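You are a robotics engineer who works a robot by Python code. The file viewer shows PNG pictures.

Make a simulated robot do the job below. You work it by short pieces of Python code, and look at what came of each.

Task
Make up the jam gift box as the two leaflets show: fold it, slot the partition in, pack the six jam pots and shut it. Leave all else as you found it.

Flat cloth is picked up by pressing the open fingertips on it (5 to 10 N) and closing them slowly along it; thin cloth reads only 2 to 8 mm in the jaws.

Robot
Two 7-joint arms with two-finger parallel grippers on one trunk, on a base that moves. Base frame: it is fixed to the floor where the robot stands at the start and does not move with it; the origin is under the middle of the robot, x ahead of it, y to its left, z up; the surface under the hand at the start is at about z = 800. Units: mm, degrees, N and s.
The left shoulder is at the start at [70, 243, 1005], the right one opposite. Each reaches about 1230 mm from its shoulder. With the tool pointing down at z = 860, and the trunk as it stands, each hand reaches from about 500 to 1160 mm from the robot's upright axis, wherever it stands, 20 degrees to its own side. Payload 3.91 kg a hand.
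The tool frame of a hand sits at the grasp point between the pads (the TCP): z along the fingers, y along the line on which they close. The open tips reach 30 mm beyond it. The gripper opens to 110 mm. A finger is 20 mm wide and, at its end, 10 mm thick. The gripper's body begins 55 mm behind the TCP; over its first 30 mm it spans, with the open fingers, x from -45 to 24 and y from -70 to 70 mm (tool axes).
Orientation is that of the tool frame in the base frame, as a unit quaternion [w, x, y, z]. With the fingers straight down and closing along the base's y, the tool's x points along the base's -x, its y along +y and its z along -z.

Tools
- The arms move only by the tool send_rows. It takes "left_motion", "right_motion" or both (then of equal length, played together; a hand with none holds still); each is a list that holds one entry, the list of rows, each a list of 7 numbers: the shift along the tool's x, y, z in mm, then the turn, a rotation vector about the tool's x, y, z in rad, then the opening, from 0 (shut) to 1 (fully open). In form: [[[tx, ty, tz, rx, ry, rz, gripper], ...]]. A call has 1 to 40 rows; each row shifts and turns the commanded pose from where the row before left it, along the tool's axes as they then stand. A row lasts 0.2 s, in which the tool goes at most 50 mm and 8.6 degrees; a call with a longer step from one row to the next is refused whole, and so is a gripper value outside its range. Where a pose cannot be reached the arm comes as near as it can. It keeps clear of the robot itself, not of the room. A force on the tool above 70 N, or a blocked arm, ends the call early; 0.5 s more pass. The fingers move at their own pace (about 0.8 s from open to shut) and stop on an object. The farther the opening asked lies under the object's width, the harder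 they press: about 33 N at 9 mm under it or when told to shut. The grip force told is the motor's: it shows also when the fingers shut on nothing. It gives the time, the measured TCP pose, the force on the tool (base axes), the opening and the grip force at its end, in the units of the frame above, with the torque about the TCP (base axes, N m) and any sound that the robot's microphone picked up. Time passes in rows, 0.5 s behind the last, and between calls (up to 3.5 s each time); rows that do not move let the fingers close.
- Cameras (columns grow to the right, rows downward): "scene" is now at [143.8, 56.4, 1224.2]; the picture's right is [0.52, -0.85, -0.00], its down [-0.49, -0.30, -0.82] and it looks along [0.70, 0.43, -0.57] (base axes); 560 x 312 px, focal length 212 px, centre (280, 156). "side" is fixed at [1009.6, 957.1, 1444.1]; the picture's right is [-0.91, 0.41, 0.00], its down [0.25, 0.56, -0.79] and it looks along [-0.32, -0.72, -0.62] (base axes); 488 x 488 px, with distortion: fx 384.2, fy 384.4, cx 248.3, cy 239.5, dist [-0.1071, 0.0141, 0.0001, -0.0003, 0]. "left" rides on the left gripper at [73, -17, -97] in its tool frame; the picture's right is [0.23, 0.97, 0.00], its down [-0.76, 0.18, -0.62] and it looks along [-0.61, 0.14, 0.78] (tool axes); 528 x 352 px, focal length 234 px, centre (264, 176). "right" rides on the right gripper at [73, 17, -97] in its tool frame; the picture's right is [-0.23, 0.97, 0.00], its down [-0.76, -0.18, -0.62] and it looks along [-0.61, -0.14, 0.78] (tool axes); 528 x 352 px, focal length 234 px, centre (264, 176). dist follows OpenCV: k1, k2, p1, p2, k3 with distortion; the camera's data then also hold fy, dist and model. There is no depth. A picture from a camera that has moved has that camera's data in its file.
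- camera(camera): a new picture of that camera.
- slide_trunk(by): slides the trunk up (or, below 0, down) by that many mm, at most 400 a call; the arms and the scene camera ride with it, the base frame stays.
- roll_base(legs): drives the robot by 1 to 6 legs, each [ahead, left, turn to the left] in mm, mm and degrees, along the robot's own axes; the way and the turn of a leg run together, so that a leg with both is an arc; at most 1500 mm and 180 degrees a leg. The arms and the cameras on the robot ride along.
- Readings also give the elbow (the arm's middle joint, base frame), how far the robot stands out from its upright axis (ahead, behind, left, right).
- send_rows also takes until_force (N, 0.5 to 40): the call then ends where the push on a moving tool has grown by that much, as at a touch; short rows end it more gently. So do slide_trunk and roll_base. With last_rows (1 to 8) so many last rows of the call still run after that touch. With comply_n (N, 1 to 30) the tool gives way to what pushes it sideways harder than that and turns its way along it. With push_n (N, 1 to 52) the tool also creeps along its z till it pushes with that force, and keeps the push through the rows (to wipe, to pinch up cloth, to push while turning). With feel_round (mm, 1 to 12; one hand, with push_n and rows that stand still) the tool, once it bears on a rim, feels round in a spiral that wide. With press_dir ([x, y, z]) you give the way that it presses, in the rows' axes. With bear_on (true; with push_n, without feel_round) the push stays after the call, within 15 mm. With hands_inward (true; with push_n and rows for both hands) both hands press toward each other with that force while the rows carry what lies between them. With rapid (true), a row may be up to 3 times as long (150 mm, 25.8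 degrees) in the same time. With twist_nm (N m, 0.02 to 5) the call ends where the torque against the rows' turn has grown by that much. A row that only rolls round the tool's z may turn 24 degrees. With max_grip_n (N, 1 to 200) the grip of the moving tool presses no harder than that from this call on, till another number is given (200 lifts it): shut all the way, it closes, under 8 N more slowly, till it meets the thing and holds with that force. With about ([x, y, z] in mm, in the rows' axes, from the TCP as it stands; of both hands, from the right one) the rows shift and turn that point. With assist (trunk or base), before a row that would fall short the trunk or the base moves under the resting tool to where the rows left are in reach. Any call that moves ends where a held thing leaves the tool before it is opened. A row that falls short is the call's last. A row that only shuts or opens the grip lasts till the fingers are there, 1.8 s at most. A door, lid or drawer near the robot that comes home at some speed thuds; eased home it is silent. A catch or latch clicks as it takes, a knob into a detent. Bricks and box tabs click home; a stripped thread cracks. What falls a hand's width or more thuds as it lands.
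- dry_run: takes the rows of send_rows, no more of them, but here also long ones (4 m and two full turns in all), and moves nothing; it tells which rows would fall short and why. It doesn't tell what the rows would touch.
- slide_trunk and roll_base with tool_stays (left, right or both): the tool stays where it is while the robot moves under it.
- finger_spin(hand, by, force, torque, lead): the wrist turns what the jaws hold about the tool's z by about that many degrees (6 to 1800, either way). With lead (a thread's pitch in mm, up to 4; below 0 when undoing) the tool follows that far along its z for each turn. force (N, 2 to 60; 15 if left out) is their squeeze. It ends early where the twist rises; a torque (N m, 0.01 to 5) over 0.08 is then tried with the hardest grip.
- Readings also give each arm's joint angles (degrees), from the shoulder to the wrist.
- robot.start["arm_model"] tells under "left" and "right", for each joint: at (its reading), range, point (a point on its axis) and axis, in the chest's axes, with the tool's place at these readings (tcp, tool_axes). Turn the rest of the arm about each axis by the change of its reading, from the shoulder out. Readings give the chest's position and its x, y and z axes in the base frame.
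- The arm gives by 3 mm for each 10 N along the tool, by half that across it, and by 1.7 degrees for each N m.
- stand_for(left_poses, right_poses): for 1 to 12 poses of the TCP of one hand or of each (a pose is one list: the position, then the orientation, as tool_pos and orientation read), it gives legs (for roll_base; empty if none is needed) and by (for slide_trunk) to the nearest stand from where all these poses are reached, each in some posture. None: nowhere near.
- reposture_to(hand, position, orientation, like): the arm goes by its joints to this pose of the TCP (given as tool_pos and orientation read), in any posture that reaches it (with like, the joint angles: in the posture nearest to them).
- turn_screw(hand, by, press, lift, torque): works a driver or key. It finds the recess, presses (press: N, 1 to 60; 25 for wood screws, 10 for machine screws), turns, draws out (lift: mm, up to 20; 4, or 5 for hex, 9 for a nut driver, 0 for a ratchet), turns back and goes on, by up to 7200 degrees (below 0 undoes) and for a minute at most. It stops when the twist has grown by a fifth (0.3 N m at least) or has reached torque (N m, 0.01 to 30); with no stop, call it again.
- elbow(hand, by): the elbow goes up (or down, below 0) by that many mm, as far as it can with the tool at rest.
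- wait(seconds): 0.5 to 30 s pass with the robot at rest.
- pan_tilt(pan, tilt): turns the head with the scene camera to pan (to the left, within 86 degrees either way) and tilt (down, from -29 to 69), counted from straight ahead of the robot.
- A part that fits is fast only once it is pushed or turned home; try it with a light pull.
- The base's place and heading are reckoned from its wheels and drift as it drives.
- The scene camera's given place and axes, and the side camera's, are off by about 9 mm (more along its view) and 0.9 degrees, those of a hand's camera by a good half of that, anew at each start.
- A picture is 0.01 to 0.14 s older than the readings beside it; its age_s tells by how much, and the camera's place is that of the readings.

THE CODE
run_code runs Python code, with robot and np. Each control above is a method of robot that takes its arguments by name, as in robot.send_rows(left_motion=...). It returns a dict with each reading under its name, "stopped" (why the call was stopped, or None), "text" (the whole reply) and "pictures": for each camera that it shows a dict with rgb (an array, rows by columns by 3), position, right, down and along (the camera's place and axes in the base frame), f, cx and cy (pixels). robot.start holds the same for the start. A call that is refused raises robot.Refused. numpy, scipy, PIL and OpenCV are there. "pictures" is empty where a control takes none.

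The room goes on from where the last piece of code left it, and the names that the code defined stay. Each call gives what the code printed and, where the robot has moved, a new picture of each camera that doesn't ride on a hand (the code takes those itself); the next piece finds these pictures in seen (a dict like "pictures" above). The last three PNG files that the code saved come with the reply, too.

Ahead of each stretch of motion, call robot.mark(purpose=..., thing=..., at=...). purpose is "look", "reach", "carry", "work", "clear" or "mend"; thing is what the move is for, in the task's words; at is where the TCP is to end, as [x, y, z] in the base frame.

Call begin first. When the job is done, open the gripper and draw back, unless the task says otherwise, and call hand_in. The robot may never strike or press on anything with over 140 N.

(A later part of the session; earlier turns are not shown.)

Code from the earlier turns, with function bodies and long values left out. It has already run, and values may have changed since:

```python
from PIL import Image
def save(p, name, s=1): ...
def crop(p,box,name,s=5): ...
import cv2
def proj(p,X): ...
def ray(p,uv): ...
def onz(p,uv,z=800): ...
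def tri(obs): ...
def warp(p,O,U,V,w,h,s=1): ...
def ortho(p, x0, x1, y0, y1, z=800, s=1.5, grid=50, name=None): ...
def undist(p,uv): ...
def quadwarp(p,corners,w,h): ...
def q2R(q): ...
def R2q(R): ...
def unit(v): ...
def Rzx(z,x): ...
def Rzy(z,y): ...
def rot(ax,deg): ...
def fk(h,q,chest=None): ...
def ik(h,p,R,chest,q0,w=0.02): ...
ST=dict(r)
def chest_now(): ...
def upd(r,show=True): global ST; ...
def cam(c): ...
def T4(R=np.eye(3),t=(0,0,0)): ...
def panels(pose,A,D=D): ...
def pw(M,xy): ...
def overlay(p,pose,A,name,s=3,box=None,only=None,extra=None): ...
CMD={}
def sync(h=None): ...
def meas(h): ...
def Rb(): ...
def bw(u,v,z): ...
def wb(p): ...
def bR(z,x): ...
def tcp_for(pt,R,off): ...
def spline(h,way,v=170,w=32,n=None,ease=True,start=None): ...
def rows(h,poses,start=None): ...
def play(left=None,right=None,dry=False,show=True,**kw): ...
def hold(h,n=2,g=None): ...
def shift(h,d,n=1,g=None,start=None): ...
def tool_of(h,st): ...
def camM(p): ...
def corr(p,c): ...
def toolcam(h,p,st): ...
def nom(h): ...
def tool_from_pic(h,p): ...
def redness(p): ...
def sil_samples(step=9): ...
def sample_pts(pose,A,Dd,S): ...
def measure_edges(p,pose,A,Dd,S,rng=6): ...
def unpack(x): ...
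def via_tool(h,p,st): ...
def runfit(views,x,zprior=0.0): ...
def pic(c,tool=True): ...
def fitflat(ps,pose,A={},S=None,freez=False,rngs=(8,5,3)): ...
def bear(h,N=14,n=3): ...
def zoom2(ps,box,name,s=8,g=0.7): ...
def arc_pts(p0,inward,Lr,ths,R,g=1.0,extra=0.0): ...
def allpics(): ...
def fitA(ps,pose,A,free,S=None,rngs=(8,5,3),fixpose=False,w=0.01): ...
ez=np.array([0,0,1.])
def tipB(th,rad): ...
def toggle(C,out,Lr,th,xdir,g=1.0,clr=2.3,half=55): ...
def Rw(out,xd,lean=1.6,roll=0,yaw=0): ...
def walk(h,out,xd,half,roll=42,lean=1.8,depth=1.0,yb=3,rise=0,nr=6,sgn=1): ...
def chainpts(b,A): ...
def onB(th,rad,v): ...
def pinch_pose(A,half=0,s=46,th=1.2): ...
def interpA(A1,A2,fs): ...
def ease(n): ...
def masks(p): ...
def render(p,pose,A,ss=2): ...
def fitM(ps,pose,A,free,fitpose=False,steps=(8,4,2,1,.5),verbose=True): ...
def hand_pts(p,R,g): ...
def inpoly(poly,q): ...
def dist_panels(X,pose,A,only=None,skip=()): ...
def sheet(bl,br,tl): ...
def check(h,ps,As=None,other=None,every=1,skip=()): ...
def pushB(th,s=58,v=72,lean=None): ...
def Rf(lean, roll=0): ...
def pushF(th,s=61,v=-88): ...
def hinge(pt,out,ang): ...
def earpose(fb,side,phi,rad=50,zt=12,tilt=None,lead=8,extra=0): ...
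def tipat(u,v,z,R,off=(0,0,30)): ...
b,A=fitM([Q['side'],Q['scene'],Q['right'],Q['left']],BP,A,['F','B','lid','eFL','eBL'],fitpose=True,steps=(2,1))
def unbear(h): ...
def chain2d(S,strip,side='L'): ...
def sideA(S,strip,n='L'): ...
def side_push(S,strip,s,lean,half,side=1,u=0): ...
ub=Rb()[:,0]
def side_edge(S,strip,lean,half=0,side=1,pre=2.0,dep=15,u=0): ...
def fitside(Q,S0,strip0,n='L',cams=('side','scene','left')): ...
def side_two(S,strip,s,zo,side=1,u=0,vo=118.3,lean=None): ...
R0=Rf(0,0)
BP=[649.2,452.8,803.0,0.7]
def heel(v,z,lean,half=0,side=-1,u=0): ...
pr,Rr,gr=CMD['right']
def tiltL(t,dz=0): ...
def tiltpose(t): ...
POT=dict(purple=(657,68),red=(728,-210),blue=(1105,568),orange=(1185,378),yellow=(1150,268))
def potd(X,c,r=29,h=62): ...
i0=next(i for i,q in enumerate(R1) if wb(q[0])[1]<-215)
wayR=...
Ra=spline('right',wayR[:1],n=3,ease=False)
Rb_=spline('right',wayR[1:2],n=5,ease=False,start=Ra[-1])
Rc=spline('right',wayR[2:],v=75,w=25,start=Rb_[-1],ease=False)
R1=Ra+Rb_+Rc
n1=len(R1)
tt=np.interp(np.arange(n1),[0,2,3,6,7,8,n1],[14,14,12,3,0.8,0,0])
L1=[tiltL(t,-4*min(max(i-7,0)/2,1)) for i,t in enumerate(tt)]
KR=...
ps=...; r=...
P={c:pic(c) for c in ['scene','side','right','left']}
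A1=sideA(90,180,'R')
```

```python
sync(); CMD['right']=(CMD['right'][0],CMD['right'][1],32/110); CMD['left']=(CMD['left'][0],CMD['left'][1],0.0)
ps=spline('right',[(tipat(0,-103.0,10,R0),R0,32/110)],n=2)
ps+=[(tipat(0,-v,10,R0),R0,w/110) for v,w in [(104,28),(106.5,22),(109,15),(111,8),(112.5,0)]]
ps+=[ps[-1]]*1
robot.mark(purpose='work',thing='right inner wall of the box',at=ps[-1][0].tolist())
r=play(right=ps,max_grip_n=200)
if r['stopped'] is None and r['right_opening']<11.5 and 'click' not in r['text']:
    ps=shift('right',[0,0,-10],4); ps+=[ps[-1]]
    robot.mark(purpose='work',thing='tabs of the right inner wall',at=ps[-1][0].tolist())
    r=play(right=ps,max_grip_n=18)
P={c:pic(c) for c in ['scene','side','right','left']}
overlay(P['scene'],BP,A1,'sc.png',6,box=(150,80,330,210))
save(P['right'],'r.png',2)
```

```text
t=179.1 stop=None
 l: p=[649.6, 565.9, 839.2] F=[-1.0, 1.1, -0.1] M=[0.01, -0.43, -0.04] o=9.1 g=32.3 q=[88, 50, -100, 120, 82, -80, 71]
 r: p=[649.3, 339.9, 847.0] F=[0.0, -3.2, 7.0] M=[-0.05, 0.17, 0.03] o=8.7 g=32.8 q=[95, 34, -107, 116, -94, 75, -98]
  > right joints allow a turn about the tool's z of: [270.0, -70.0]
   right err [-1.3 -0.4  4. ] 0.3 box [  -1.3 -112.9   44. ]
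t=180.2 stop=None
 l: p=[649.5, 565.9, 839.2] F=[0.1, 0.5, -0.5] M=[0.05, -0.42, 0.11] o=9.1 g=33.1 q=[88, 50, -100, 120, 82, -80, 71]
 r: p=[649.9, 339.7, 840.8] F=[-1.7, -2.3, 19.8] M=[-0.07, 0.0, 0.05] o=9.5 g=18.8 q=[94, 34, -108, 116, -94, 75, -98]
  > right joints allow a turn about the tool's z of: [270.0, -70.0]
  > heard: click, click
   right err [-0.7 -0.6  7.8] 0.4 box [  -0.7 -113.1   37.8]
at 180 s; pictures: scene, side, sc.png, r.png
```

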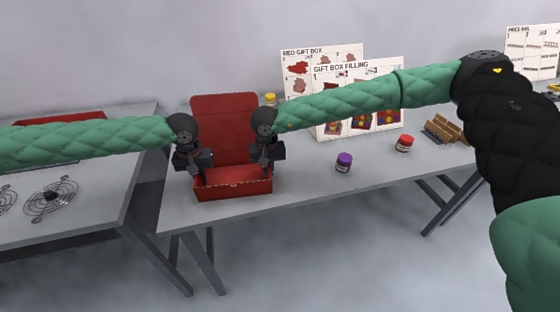

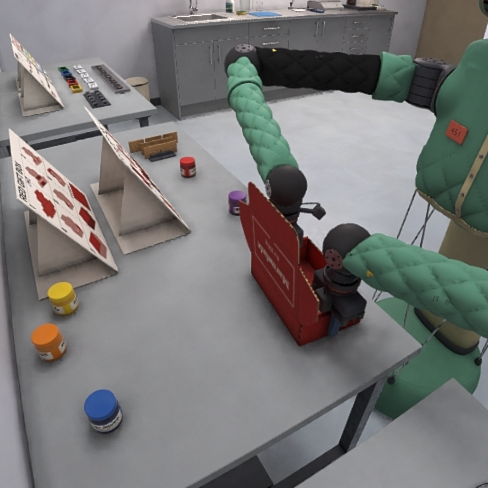

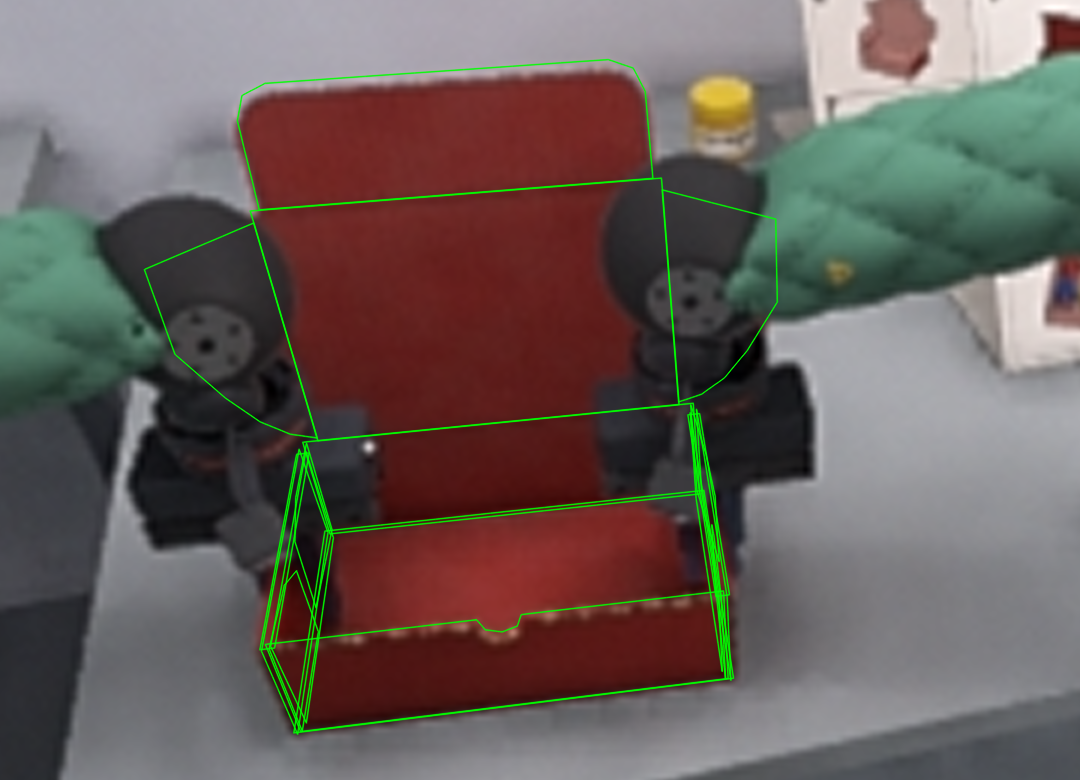

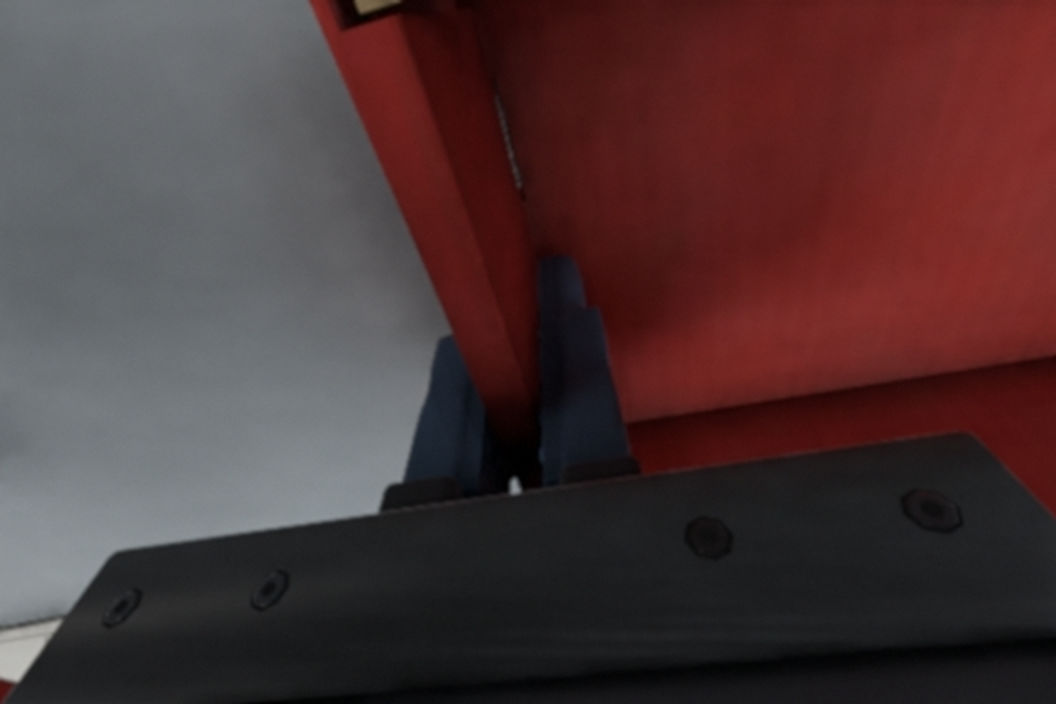

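```python
A.update(SR=90,rR=90,iR=90,eFR=90,eBR=90)
pl,Rl,_=CMD['left']; pr,Rr,_=CMD['right']
robot.mark(purpose='carry',thing='folded box',at=(pr+np.array([125,0,7])).tolist())
r=play(left=shift('left',[0,0,8],2),right=shift('right',[0,0,7.5+8],2),show=False)
p_before={h:meas(h) for h in ['left','right']}; b0=np.array(ST['robot x, y, heading'])
r=upd(robot.roll_base(legs=[[125,0,0]]))
b1=np.array(ST['robot x, y, heading']); print(b0,b1)
Q=rot(ez,b1[2]-b0[2])
for h in ['left','right']:
    p,R,g=CMD[h]; CMD[h]=(np.r_[b1[:2],0]+Q@(p-np.r_[b0[:2],0]),Q@R,g); print(h,meas(h)[0]-CMD[h][0])
r=play(left=shift('left',[0,0,-8.5],3),right=shift('right',[0,0,-8.5],3))
a,b=meas('left')[0],meas('right')[0]; c=(a+b)/2; BP=[c[0],c[1],803.0,float(np.degrees(np.arctan2(-(a-b)[0],(a-b)[1])))]; print(BP)
P={c:pic(c) for c in ['scene','side','right','left']}
overlay(P['side'],BP,A,'s.png',4,box=(150,130,400,380))
save(P['scene'],'sc.png',2)
```

```text
t=183.8 stop=None
 l: p=[774.5, 564.7, 848.0] F=[-0.6, 2.1, -1.0] M=[0.05, -0.08, -0.14] o=9.1 g=32.8 q=[88, 50, -100, 121, 83, -81, 71]
 r: p=[774.6, 337.6, 849.9] F=[1.2, -1.8, -0.1] M=[0.0, 0.1, -0.05] o=9.2 g=17.6 q=[95, 34, -107, 117, -94, 76, -98]
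[  2.6 379.1   0.3] [126.7 375.7   0.1]
left [ 0.45  5.06 -0.2 ]
right [0.06 2.95 1.4 ]
t=184.7 stop=None
 l: p=[774.0, 565.1, 840.0] F=[-0.3, 3.7, -0.5] M=[0.06, 0.12, -0.06] o=9.1 g=33.0 q=[88, 50, -100, 120, 82, -80, 71]
 r: p=[775.9, 337.7, 841.4] F=[0.4, -2.6, 0.0] M=[-0.06, -0.09, 0.01] o=9.2 g=17.4 q=[94, 34, -107, 116, -94, 75, -98]
  > left joints allow a turn about the tool's z of: [240.0, -100.0]
  > right joints allow a turn about the tool's z of: [270.0, -70.0]
   left err [-0.   5.5  0.3] 0.3 box [126.2 110.8  37. ]
   right err [1.4 3.1 1.4] 0.3 box [ 125.3 -116.6   38.4]
[np.float64(774.95), np.float64(451.4), 803.0, 0.4787134912587729]
at 185 s; pictures: scene, side, s.png, sc.png
```

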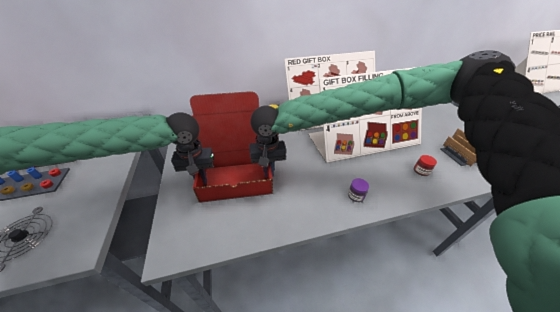

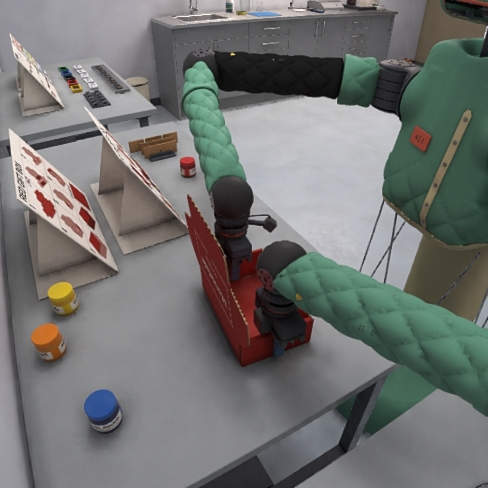

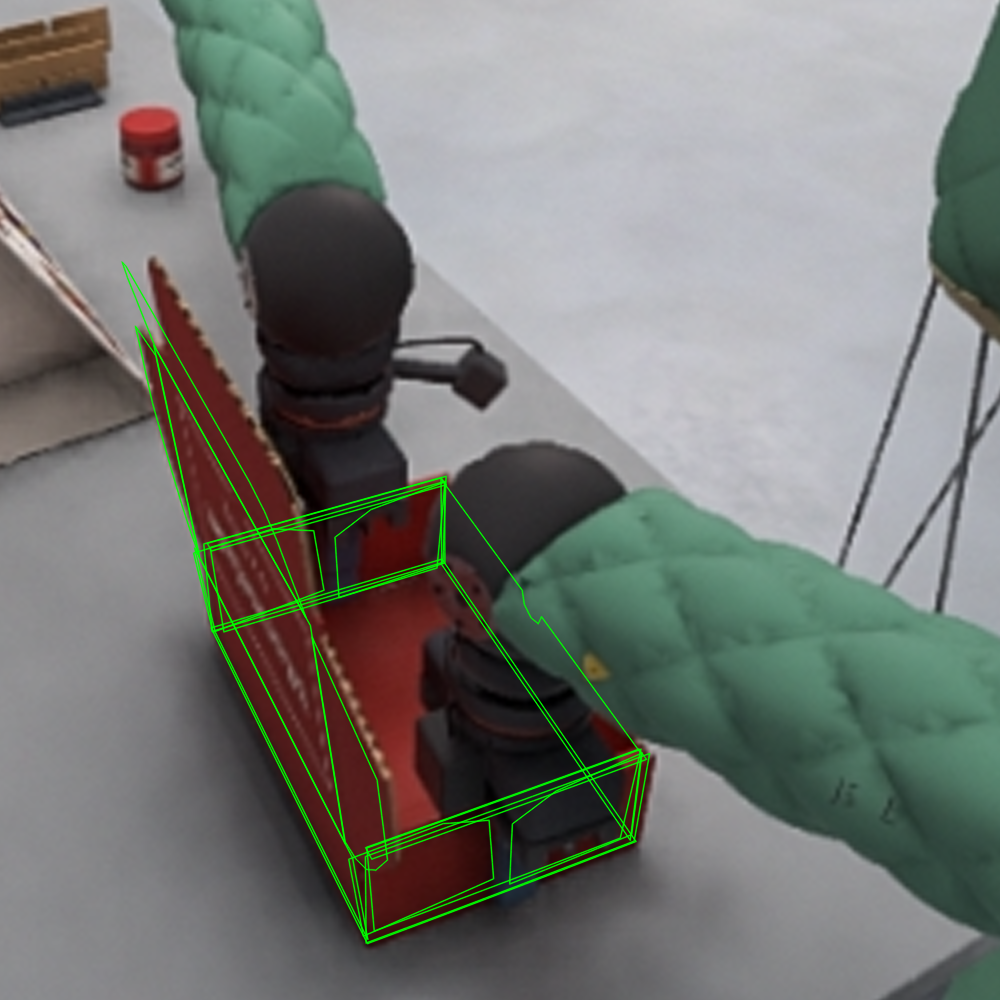

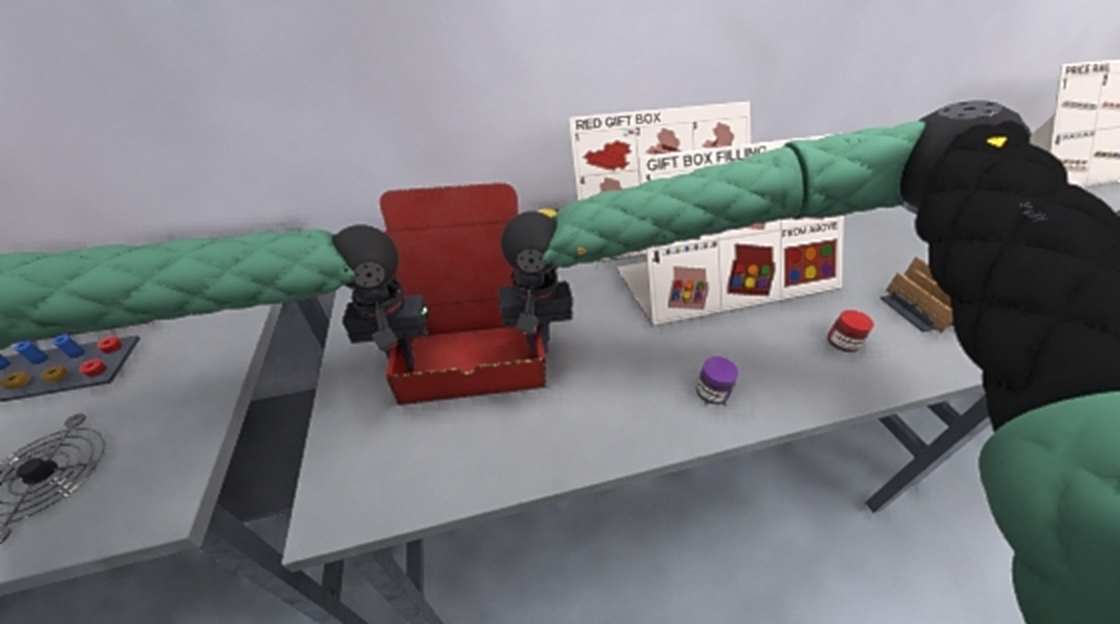

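```python
crop(P['side'],(120,122,200,182),'s.png',12)
crop(P['scene'],(425,115,495,180),'sc.png',13)
BP=[float(x) for x in BP]
BP,A=fitM([P['side'],P['scene']],BP,A,['B','lid','tuck','dL','dR'])
```

```text
fitM [774.95 451.4  803.     0.48] {'B': 77.0, 'lid': 16.0, 'tuck': -14.5, 'dL': 0.0, 'dR': 9.5} 305
at 185 s; pictures: s.png, sc.png
```

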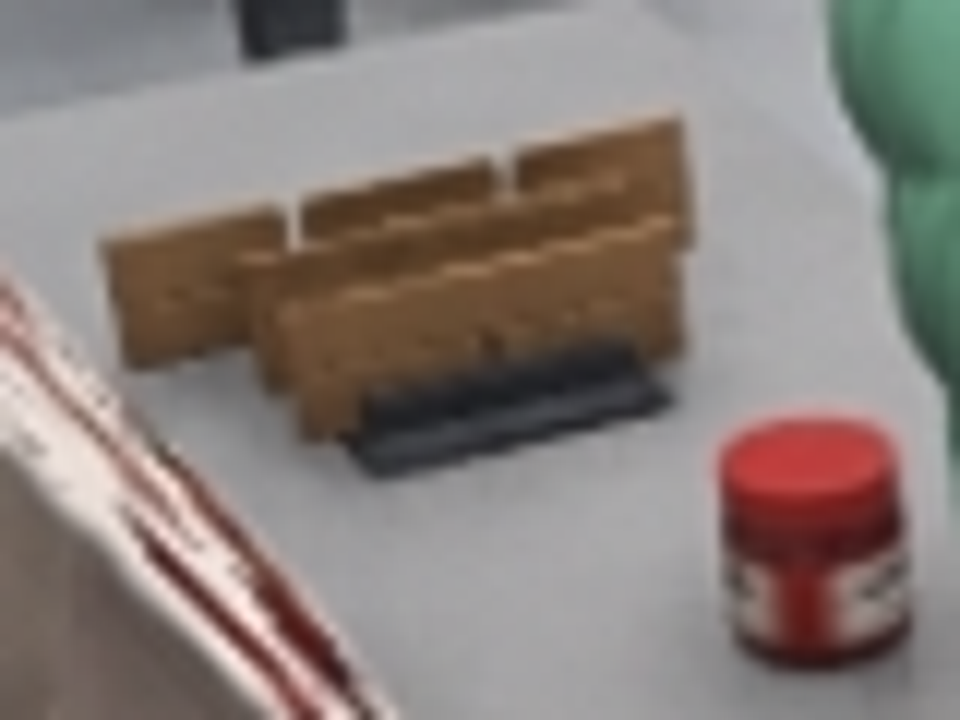

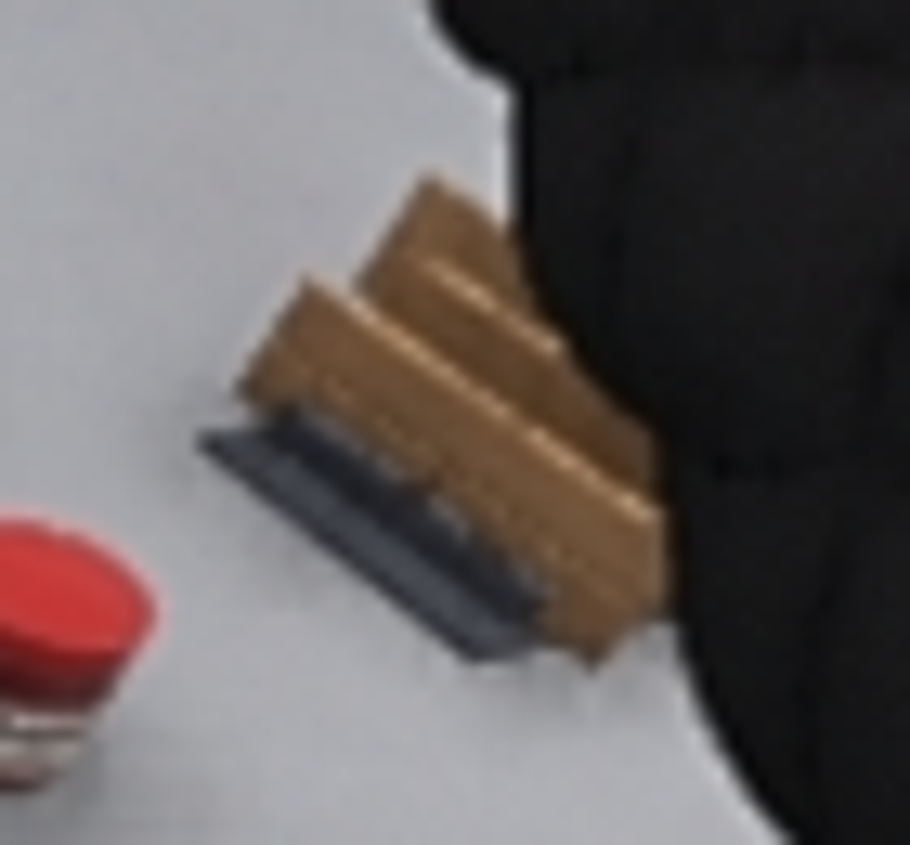

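```python
A.update(B=87,lid=2,tuck=-3,dR=3)
S_=lambda x,y:(120+x/12,122+y/12); C_=lambda x,y:(425+x/13,115+y/13)
for n,s,c in [('s1 far top',(283,305),(310,277)),('s1 near top',(682,215),(665,515)),('s1 far bot',(305,440),(238,392)),('s1 near bot',(684,355),(595,672)),('long far top',(100,242),(430,173))]:
    print(n,*tri([(P['side'],S_(*s)),(P['scene'],C_(*c))]))
for n,s in [('long far top',(100,242)),('long near top',(682,112)),('slot far',(290,203)),('slot near',(503,153)),('s2 far',(240,257)),('s2 near',(630,175))]:
    print(n,onz(P['side'],S_(*s),856))
```

```text
s1 far top [ 841.86 -378.51  851.79] [array([-0. , -0.1]), array([-0.,  0.])]
s1 near top [ 717.87 -375.12  863.06] [array([-0.3, -0.8]), array([-0.7,  0.8])]
s1 far bot [ 841.73 -380.12  806.25] [array([-0.1, -0.2]), array([-0.1,  0.1])]
s1 near bot [ 716.93 -394.88  804.66] [array([-0.1, -0.2]), array([-0.2,  0.2])]
long far top [ 885.85 -455.21  850.56] [array([-0.1, -0.3]), array([-0.2,  0.2])]
long far top [ 886.95 -439.22  856.  ]
long near top [ 693.61 -464.68  856.  ]
slot far [ 826.37 -444.1   856.  ]
slot near [ 755.3  -455.31  856.  ]
s2 far [ 848.61 -409.21  856.  ]
s2 near [ 722.11 -420.99  856.  ]
at 185 s; pictures: none, as the robot has not moved
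```

```python
sync(); 
pl,Rl,_=CMD['left']; pr,Rr,_=CMD['right']
CMD['left']=(pl,Rl,9/110); CMD['right']=(pr,Rr,9/110)
RV=lambda yaw=0: Rzx([0,0,-1],rot(ez,yaw)@np.array([-1.,0,0]))   # vertical, camera toward the robot, turned by yaw about z
RL90=bR([0,0,-1],[0,1,0])
g=26/110
R1=[(pr,Rr,g)]+spline('right',[(pr+ez*45,Rr,g),(pr+np.array([-8,-25,92]),Rr,g),((745,100,965),RV(2),g),((745,-250,965),RV(4),g),((745,-425,960),RV(5),g)],v=215,w=32,start=(pr,Rr,g))
L1=[(pl,Rl,g)]+spline('left',[(pl+ez*45,Rl,g),(pl+np.array([-8,12,88]),Rl,g),(bw(-14,190,128),RL90,g)],v=150,w=32,start=(pl,Rl,g))
print(len(R1),len(L1))
check('right',R1,other=L1,every=3); check('left',L1,other=R1,every=3)
play(left=L1,right=R1,dry=True)
```

```text
23 21
0 [   0 -114   38] fing (7, 'iR') body (25, 'rR') cam (56, 'rR') arm (30, 'tuck') hands 87 leaf 150 zmin 11 q [94, 34, -107, 115, -94, 75, -99] 
3 [  -6 -132  125] fing (26, 'rR') body (38, 'dR') cam (142, 'rR') arm (55, 'tuck') hands 107 leaf 161 zmin 97 q [99, 37, -104, 118, -88, 80, -100] 
6 [ -25 -240  155] fing (98, 'dR') body (81, 'dR') cam (173, 'dR') arm (143, 'tuck') hands 233 leaf 123 zmin 127 q [102, 49, -104, 124, -86, 82, -108] 
9 [ -33 -373  162] fing (201, 'dR') body (166, 'dR') cam (250, 'dR') arm (236, 'dR') hands 383 leaf 117 zmin 134 q [104, 64, -105, 125, -86, 85, -122] 
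12 [ -34 -497  162] fing (316, 'dR') body (278, 'dR') cam (350, 'dR') arm (336, 'dR') hands 530 leaf 129 zmin 134 q [105, 75, -106, 121, -87, 87, -137] 
15 [ -35 -622  162] fing (436, 'dR') body (398, 'dR') cam (463, 'dR') arm (448, 'dR') hands 681 leaf 142 zmin 134 q [106, 83, -106, 115, -89, 89, -152] 
18 [ -36 -747  161] fing (559, 'dR') body (521, 'dR') cam (581, 'dR') arm (564, 'dR') hands 813 leaf 154 zmin 134 q [106, 88, -105, 105, -89, 91, -167] 
21 [ -37 -862  158] fing (671, 'dR') body (633, 'dR') cam (691, 'dR') arm (673, 'dR') hands 929 leaf 180 zmin 130 q [137, 89, -136, 96, -92, 90, -172] ERR39
22 [ -37 -876  157] fing (686, 'dR') body (647, 'dR') cam (705, 'dR') arm (686, 'dR') hands 944 leaf 187 zmin 130 q [147, 89, -147, 95, -92, 90, -172] ERR46
0 [  0 114  37] fing (7, 'iL') body (23, 'rL') cam (54, 'rL') arm (29, 'lid') hands 87 leaf 377 zmin 9 q [87, 50, -100, 119, 82, -80, 70] 
3 [ -2 116  98] fing (5, 'iL') body (35, 'dL') cam (116, 'rL') arm (38, 'tuck') hands 107 leaf 382 zmin 71 q [91, 51, -98, 121, 87, -83, 70] 
6 [-10 137 126] fing (27, 'rL') body (40, 'dL') cam (142, 'dL') arm (60, 'tuck') hands 233 leaf 407 zmin 98 q [93, 54, -97, 122, 89, -85, 57] 
9 [-12 153 127] fing (31, 'rL') body (41, 'dL') cam (136, 'dL') arm (69, 'tuck') hands 383 leaf 430 zmin 99 q [93, 56, -97, 123, 89, -85, 38] 
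12 [-13 168 128] fing (41, 'SL') body (41, 'dL') cam (129, 'dL') arm (78, 'tuck') hands 530 leaf 459 zmin 100 q [93, 57, -97, 123, 89, -85, 18] 
15 [-14 180 128] fing (54, 'rL') body (29, 'dL') cam (122, 'dL') arm (85, 'tuck') hands 681 leaf 475 zmin 100 q [94, 59, -97, 123, 89, -85, -1] 
18 [-14 188 128] fing (60, 'dL') body (22, 'dL') cam (111, 'dL') arm (91, 'tuck') hands 813 leaf 484 zmin 100 q [94, 59, -97, 123, 89, -85, -20] 
20 [-14 190 128] fing (61, 'dL') body (23, 'dL') cam (105, 'dL') arm (92, 'tuck') hands 898 leaf 484 zmin 100 q [94, 60, -97, 123, 89, -85, -26] 
right hand would fall short: row 21, 22, 23 (row 21: joint 7 at its end (1 is at the shoulder); short by 41.0 mm and 1.0 degrees; another posture of the arm reaches the last pose; with assist the robot looks for a place from which the rows are in reach)
at 185 s; pictures: scene, side
```

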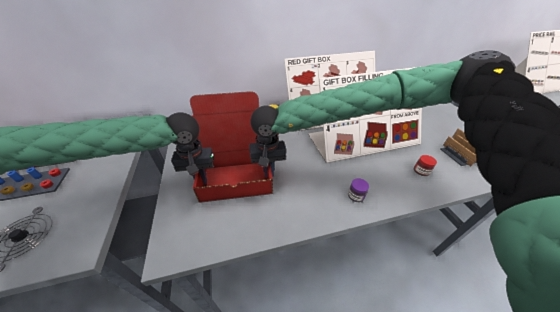

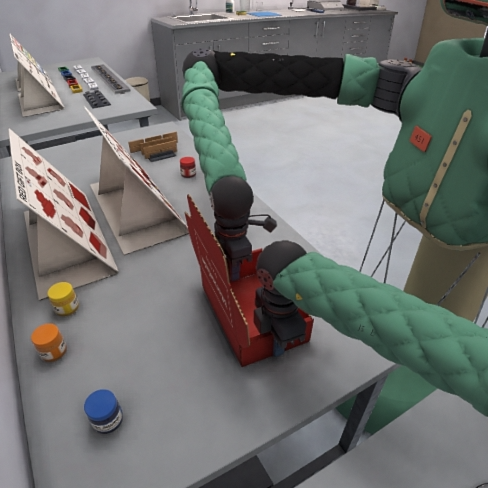

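```python
R1=[(pr,Rr,g)]+spline('right',[(pr+ez*45,Rr,g),(pr+np.array([-8,-25,92]),Rr,g),((742,100,970),RV(-12),g),((735,-150,975),RV(-27),g),((730,-375,975),RV(-42),g)],v=215,w=32,start=(pr,Rr,g))
print(len(R1)); rr=play(left=L1,right=R1,dry=True)
if 'every row' in rr['text']:
    robot.mark(purpose='reach',thing='long partition strip',at=R1[-1][0].tolist())
    r=play(left=L1,right=R1,max_grip_n=200)
P={c:pic(c) for c in ['scene','side','right','left']}; PR1=P
save(P['right'],'r.png',2); overlay(P['left'],BP,A,'l.png',2)
```

```text
22
every row is in reach
t=190.5 stop=None
 l: p=[759.9, 641.3, 931.6] F=[0.9, 0.8, 0.3] M=[0.04, -0.02, -0.01] o=25.7 g=0.1 q=[93, 60, -97, 124, 89, -86, -26]
 r: p=[730.5, -374.0, 971.4] F=[-0.2, -0.4, 0.4] M=[0.06, -0.03, 0.01] o=26.2 g=0.1 q=[101, 91, -98, 99, -90, 92, -130]
  > left joints allow a turn about the tool's z of: [140.0, -190.0]
  > right joints allow a turn about the tool's z of: [300.0, -40.0]
   left err [0.5 0.  0.6] 0.2 box [-13.5 190.  128.6]
   right err [ 0.5  1.  -3.6] 0.4 box [ -51.3 -825.   168.4]
at 191 s; pictures: scene, side, r.png, l.png
```

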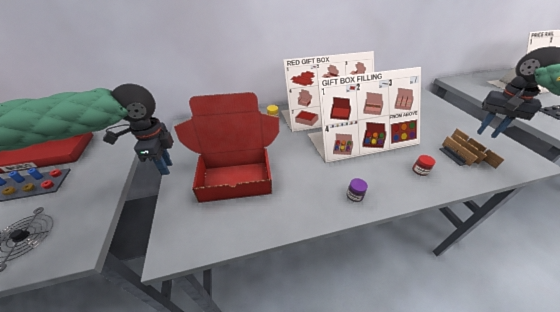

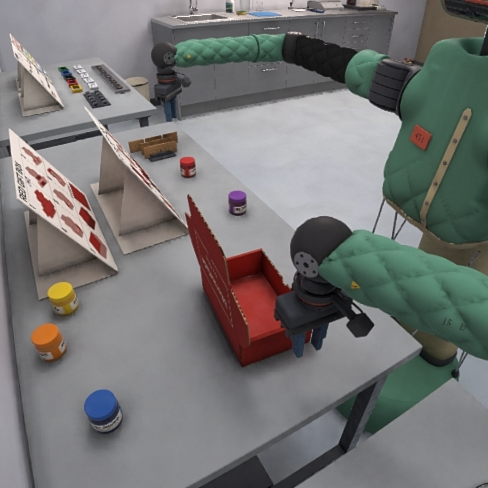

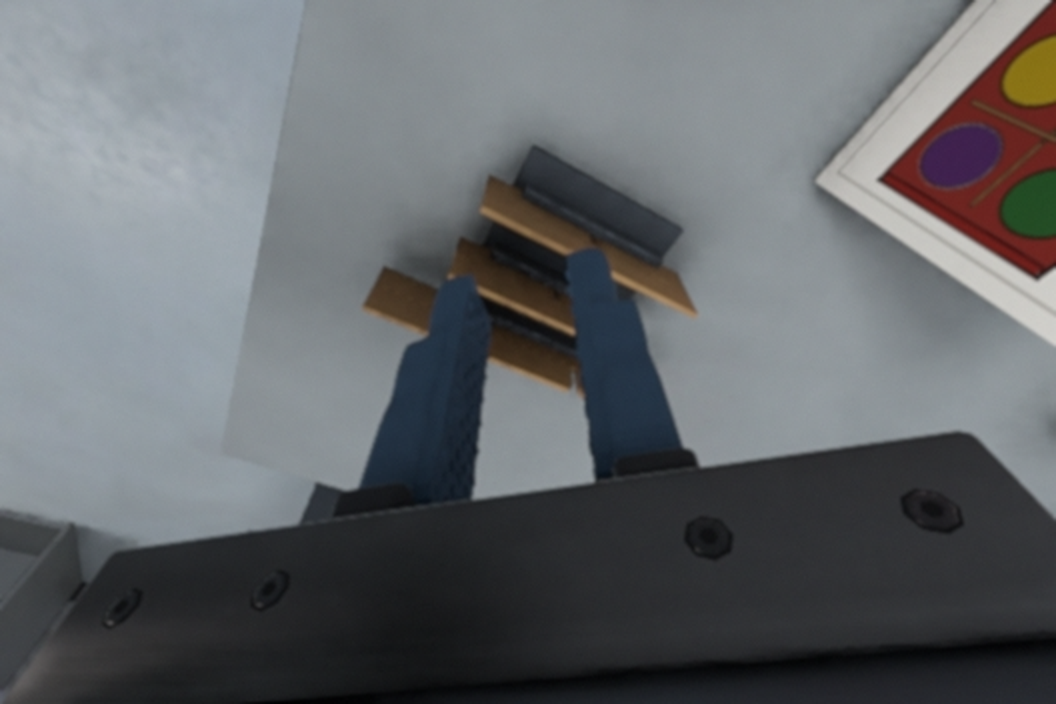

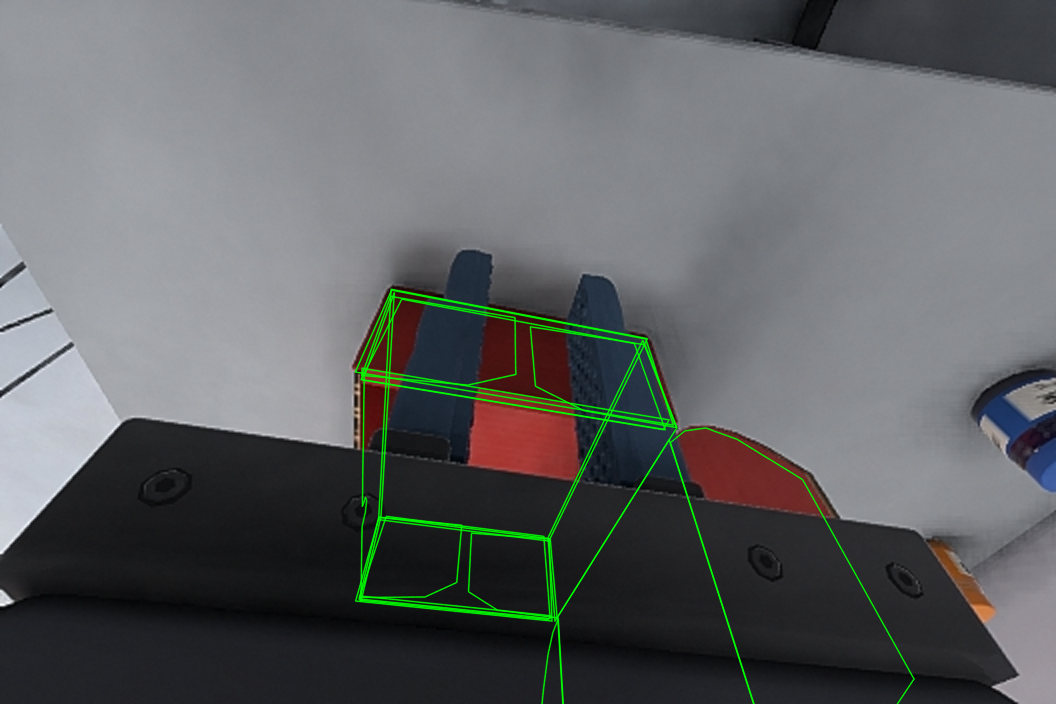

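```python
print(onz(P['right'],(527,213),800.5))
crop(P['right'],(170,60,370,210),'r.png',6)
crop(P['scene'],(430,115,515,180),'sc.png',12)
crop(P['right'],(428,140,528,260),'r2.png',6)
```

```text
[1191.96 -307.57  800.5 ]
at 191 s; pictures: r.png, sc.png, r2.png
```

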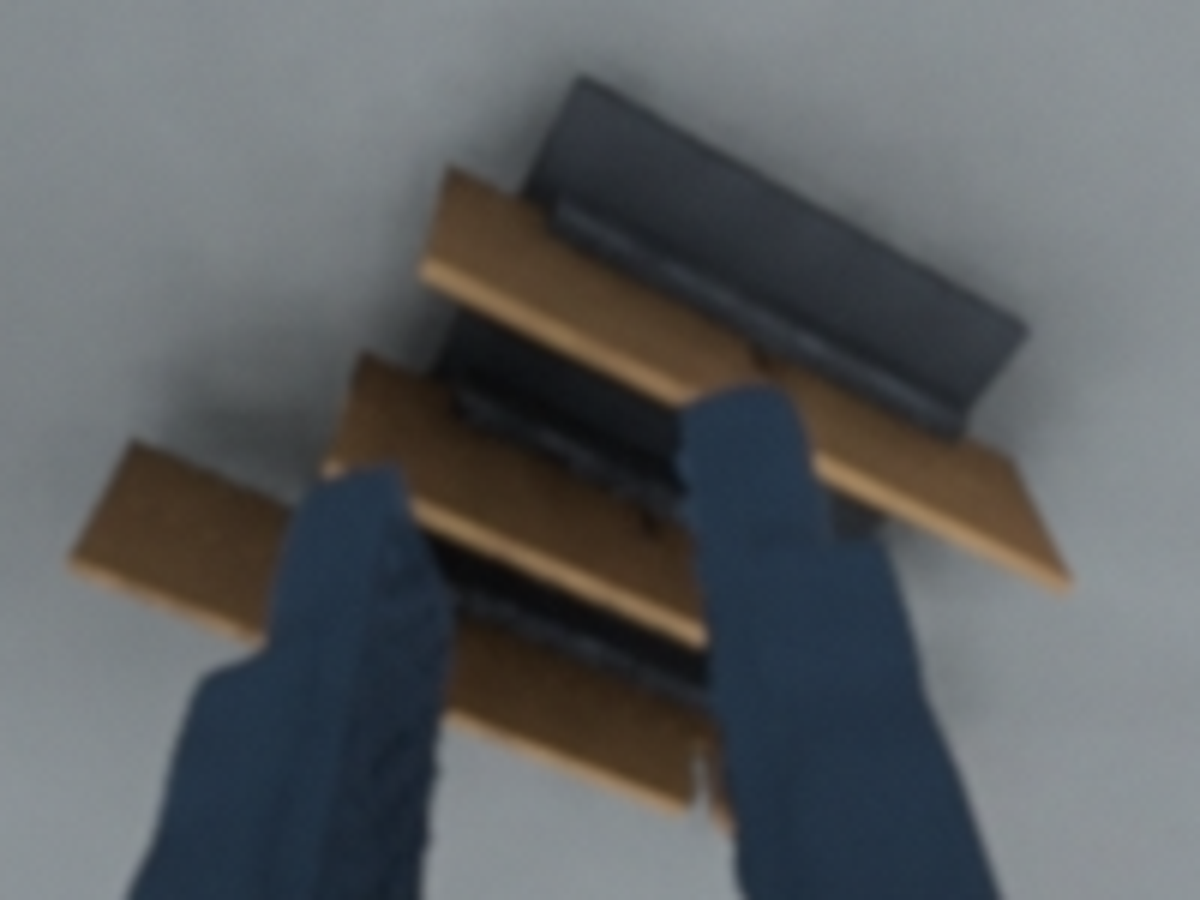

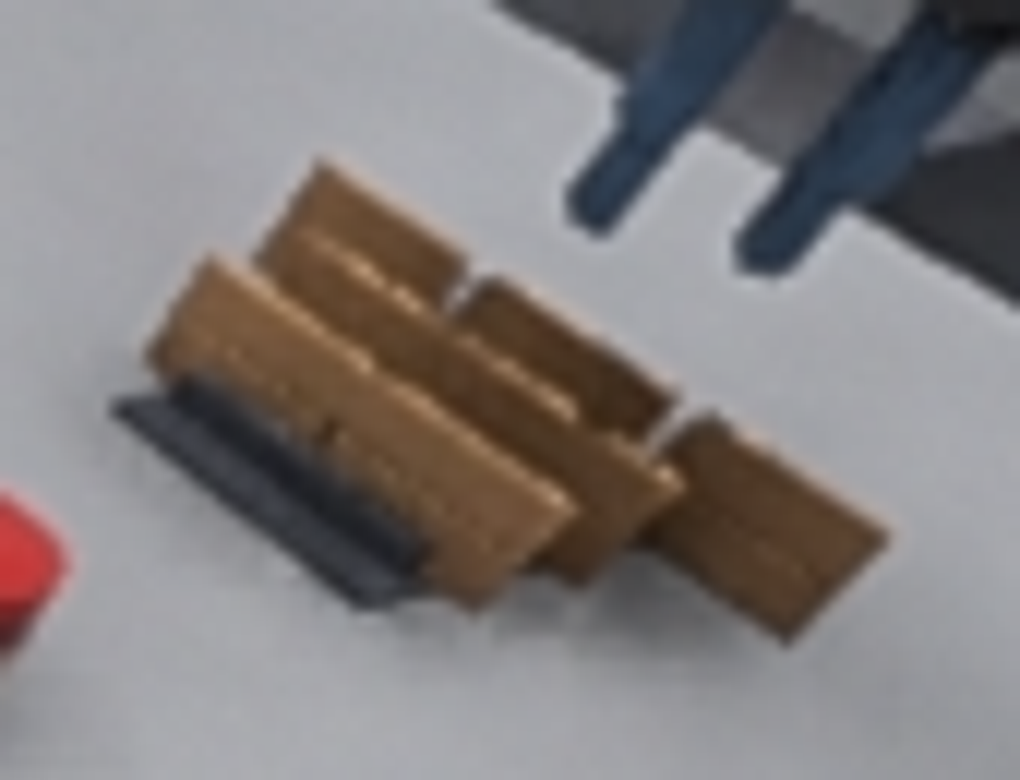

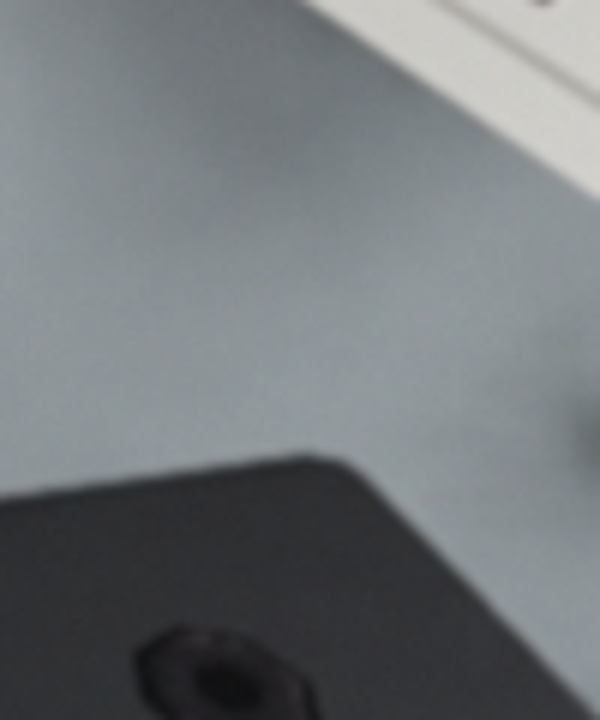

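```python
R_=lambda x,y:(170+x/6,60+y/6); C_=lambda x,y:(430+x/12,115+y/12)
obs={'s1 near top':((423,268),(575,508),(682,215)),'s1 far top':((1072,585),(210,258),(283,305)),'s1 near bot':((452,168),(472,612),(684,355)),'s1 far bot':((1012,455),(147,360),(305,440)),
's2 near top':((322,468),(685,482),(630,175)),'s2 near bot':((365,353),(582,588),None),'s2 far top':(None,(295,228),(240,257)),
'L near top':((70,563),(892,535),(682,112)),'L near bot':((135,440),(790,645),(692,245)),'L far slot':((703,820),(478,272),(290,203)),'L near slot':(None,(693,408),(503,153)),'L far top':(None,(320,160),(100,242))}
for n,(a,b,c) in obs.items():
    o=[(P['right'],R_(*a))] if a else []
    o+=[(P['scene'],C_(*b))]+([(P['side'],S_(*c))] if c else [])
    X,e=tri(o); print(n,X,e, onz(P['right'],R_(*a),804 if 'bot' in n else 854) if a else '')
```

```text
s1 near top [ 714.98 -393.46  852.86] [array([-2.1, -1.9]), array([-0.3,  0. ]), array([-0.6, -0.2])] [ 717.3  -393.48  854.  ]
s1 far top [ 841.84 -378.77  851.23] [array([-0.2, -0.3]), array([ 0. , -0.1]), array([0., 0.])] [ 840.25 -378.04  854.  ]
s1 near bot [ 717.85 -393.49  805.94] [array([-0.5, -0.4]), array([-0.3,  0.2]), array([-0.2, -0.3])] [ 718.73 -394.11  804.  ]
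s1 far bot [ 841.29 -378.38  807.16] [array([-0.3,  0.6]), array([-0.4,  0.1]), array([ 0.1, -0.2])] [ 842.89 -378.43  804.  ]
s2 near top [ 720.25 -433.83  852.05] [array([-1.1, -0.2]), array([-0.6,  0.2]), array([-0.2, -0.3])] [ 721.03 -432.28  854.  ]
s2 near bot [ 721.88 -432.53  808.52] [array([-1. ,  0.1]), array([-0.4, -0.1])] [ 723.35 -433.93  804.  ]
s2 far top [ 848.22 -412.53  854.58] [array([ 0., -0.]), array([ 0., -0.])] 
L near top [ 692.36 -475.46  851.99] [array([-1.4, -0.6]), array([-0.3, -0. ]), array([-0.3, -0.1])] [ 693.82 -473.84  854.  ]
L near bot [ 692.88 -477.25  804.96] [array([-1.2, -0. ]), array([-0.6,  0.1]), array([-0.2, -0.2])] [ 694.17 -477.05  804.  ]
L far slot [ 824.48 -462.53  848.83] [array([-0.2, -0.6]), array([ 0., -0.]), array([-0.1, -0.1])] [ 822.03 -459.49  854.  ]
L near slot [ 752.49 -471.43  849.58] [array([-0.,  0.]), array([-0. , -0.1])] 
L far top [ 885.83 -454.56  850.49] [array([-0.1,  0.2]), array([-0.1, -0.2])]
at 191 s; pictures: none, as the robot has not moved
```

```python
sync('right'); 
dL_=rot(ez,6.3)@np.array([1.,0,0]); cL=np.array([789,-465.2,0])
gp=cL-70*dL_
R1=spline('right',[(gp+ez*900,RV(6.3-180),24/110)],v=150,w=41)
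print(len(R1)); check('right',R1,every=6)
robot.mark(purpose='reach',thing='long partition strip',at=(gp+ez*852).tolist())
r=play(right=R1)
P={c:pic(c) for c in ['right']}; PR2=P
def mark_pts(p,X,name,s=2,box=None,lines=()):
    im=cv2.resize(p['rgb'],None,fx=s,fy=s,interpolation=cv2.INTER_CUBIC)
    for x in X:
        uv=proj(p,x)*s; cv2.drawMarker(im,tuple(np.clip(uv,-9000,9000).astype(int)),(255,255,0),0,10,1)
    for L in lines:
        uv=proj(p,np.array(L))*s-0.5
        for i in range(len(uv)-1):
            if abs(uv[i:i+2]).max()<8000: cv2.line(im,tuple((uv[i]*8).astype(int)),tuple((uv[i+1]*8).astype(int)),(0,255,0),1,cv2.LINE_AA,3)
    if box: im=im[int(box[1]*s):int(box[3]*s),int(box[0]*s):int(box[2]*s)]
    Image.fromarray(im).save(name)
def rect(c,d,hl,z0,z1): 
    c=np.array([c[0],c[1],0]); return [c-d*hl+ez*z0,c+d*hl+ez*z0,c+d*hl+ez*z1,c-d*hl+ez*z1,c-d*hl+ez*z0]
c1=np.array([779.3,-386]); c2=np.array([784.2,-424.5])
mark_pts(P['right'],[],'r.png',2,lines=[rect(cL,dL_,97.5,805.5,852),rect(c1,dL_,63,805.5,852),rect(c2,dL_,63,805.5,852)])
```

```text
19
0 [ -52 -827  167] fing (641, 'dR') body (605, 'dR') cam (596, 'dR') arm (644, 'dR') hands 873 leaf 171 zmin 139 q [100, 90, -98, 98, -90, 92, -127] 
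6 [ -56 -860  143] fing (689, 'dR') body (670, 'dR') cam (603, 'dR') arm (672, 'dR') hands 897 leaf 177 zmin 115 q [99, 91, -100, 95, -90, 90, -87] 
12 [ -60 -894  118] fing (714, 'dR') body (684, 'dR') cam (640, 'dR') arm (701, 'dR') hands 939 leaf 171 zmin 91 q [98, 91, -101, 91, -90, 87, -45] 
18 [ -63 -924   97] fing (737, 'dR') body (698, 'dR') cam (715, 'dR') arm (727, 'dR') hands 996 leaf 185 zmin 70 q [97, 91, -102, 88, -90, 84, -9] 
t=194.9 stop=None
 l: p=[759.9, 641.1, 931.6] F=[-0.5, 0.7, 0.4] M=[0.01, 0.01, 0.01] o=25.7 g=0.1 q=[93, 60, -97, 124, 89, -86, -26]
 r: p=[720.1, -474.3, 901.5] F=[0.4, 0.1, -0.6] M=[-0.05, 0.0, -0.01] o=24.3 g=0.0 q=[89, 92, -94, 88, -90, 84, -10]
  > right joints allow a turn about the tool's z of: [180.0, -160.0]
   right err [ 0.7 -1.4  1.5] 0.4 box [ -62.6 -925.2   98.5]
at 195 s; pictures: scene, side, r.png
```

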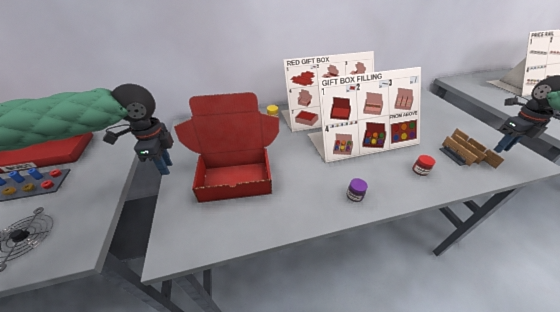

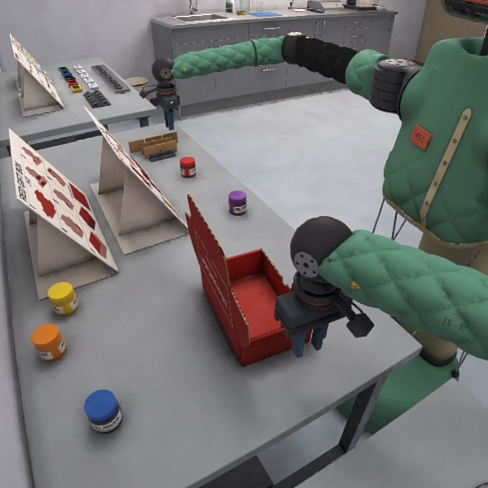

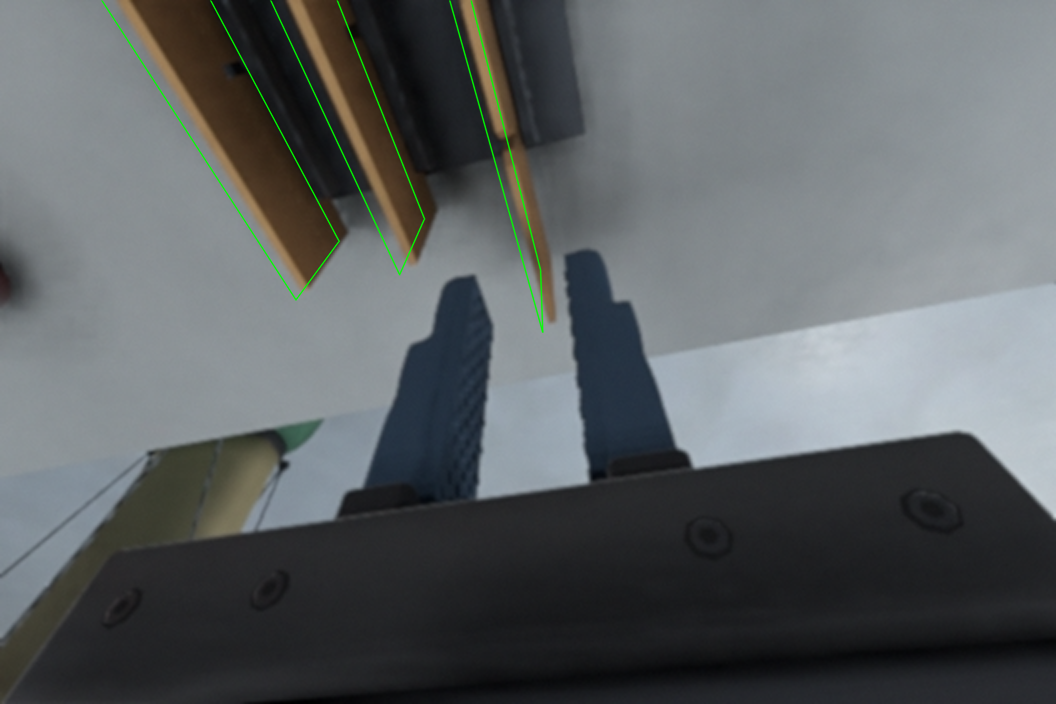

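```python
p=P['right']
for n,uv,o in [('L near top',(552.5,322),R_(70,563)),('s1 near top',(306,290),R_(423,268)),('s2 near top',(412,264),R_(322,468)),('s1 near bot',(347,231),R_(452,168)),('s2 near bot',(437,209),R_(365,353))]:
    print(n,tri([(p,np.array(uv)/2),(PR1['right'],o)]), onz(p,np.array(uv)/2,805 if 'bot' in n else 851))
for uv in [(505,135),(468,0),(512,153),(124,0),(297,0)]: print(uv,onz(p,np.array(uv)/2,851))
crop(p,(200,0,330,180),'r.png',6)
```

```text
L near top (array([ 693.57, -479.39,  847.53]), [array([-0.5, -0.6]), array([-0.5,  0.2])]) [ 695.44 -479.82  851.  ]
s1 near top (array([ 718.08, -395.69,  848.28]), [array([0., 0.]), array([ 0., -0.])]) [ 719.52 -397.38  851.  ]
s2 near top (array([ 722.4 , -435.45,  847.84]), [array([0.6, 0.6]), array([ 0.6, -0.1])]) [ 724.44 -436.27  851.  ]
s1 near bot (array([ 718.93, -395.38,  800.39]), [array([-0.2, -0.2]), array([-0.2, -0. ])]) [ 720.5  -397.67  805.  ]
s2 near bot (array([ 723.5 , -435.97,  800.24]), [array([-0.4, -0.4]), array([-0.4,  0. ])]) [ 724.85 -437.4   805.  ]
(505, 135) [ 759.6  -473.03  851.  ]
(468, 0) [ 790.22 -469.17  851.  ]
(512, 153) [ 754.65 -474.23  851.  ]
(124, 0) [ 800.96 -388.1   851.  ]
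(297, 0) [ 795.55 -428.93  851.  ]
at 195 s; pictures: r.png
```

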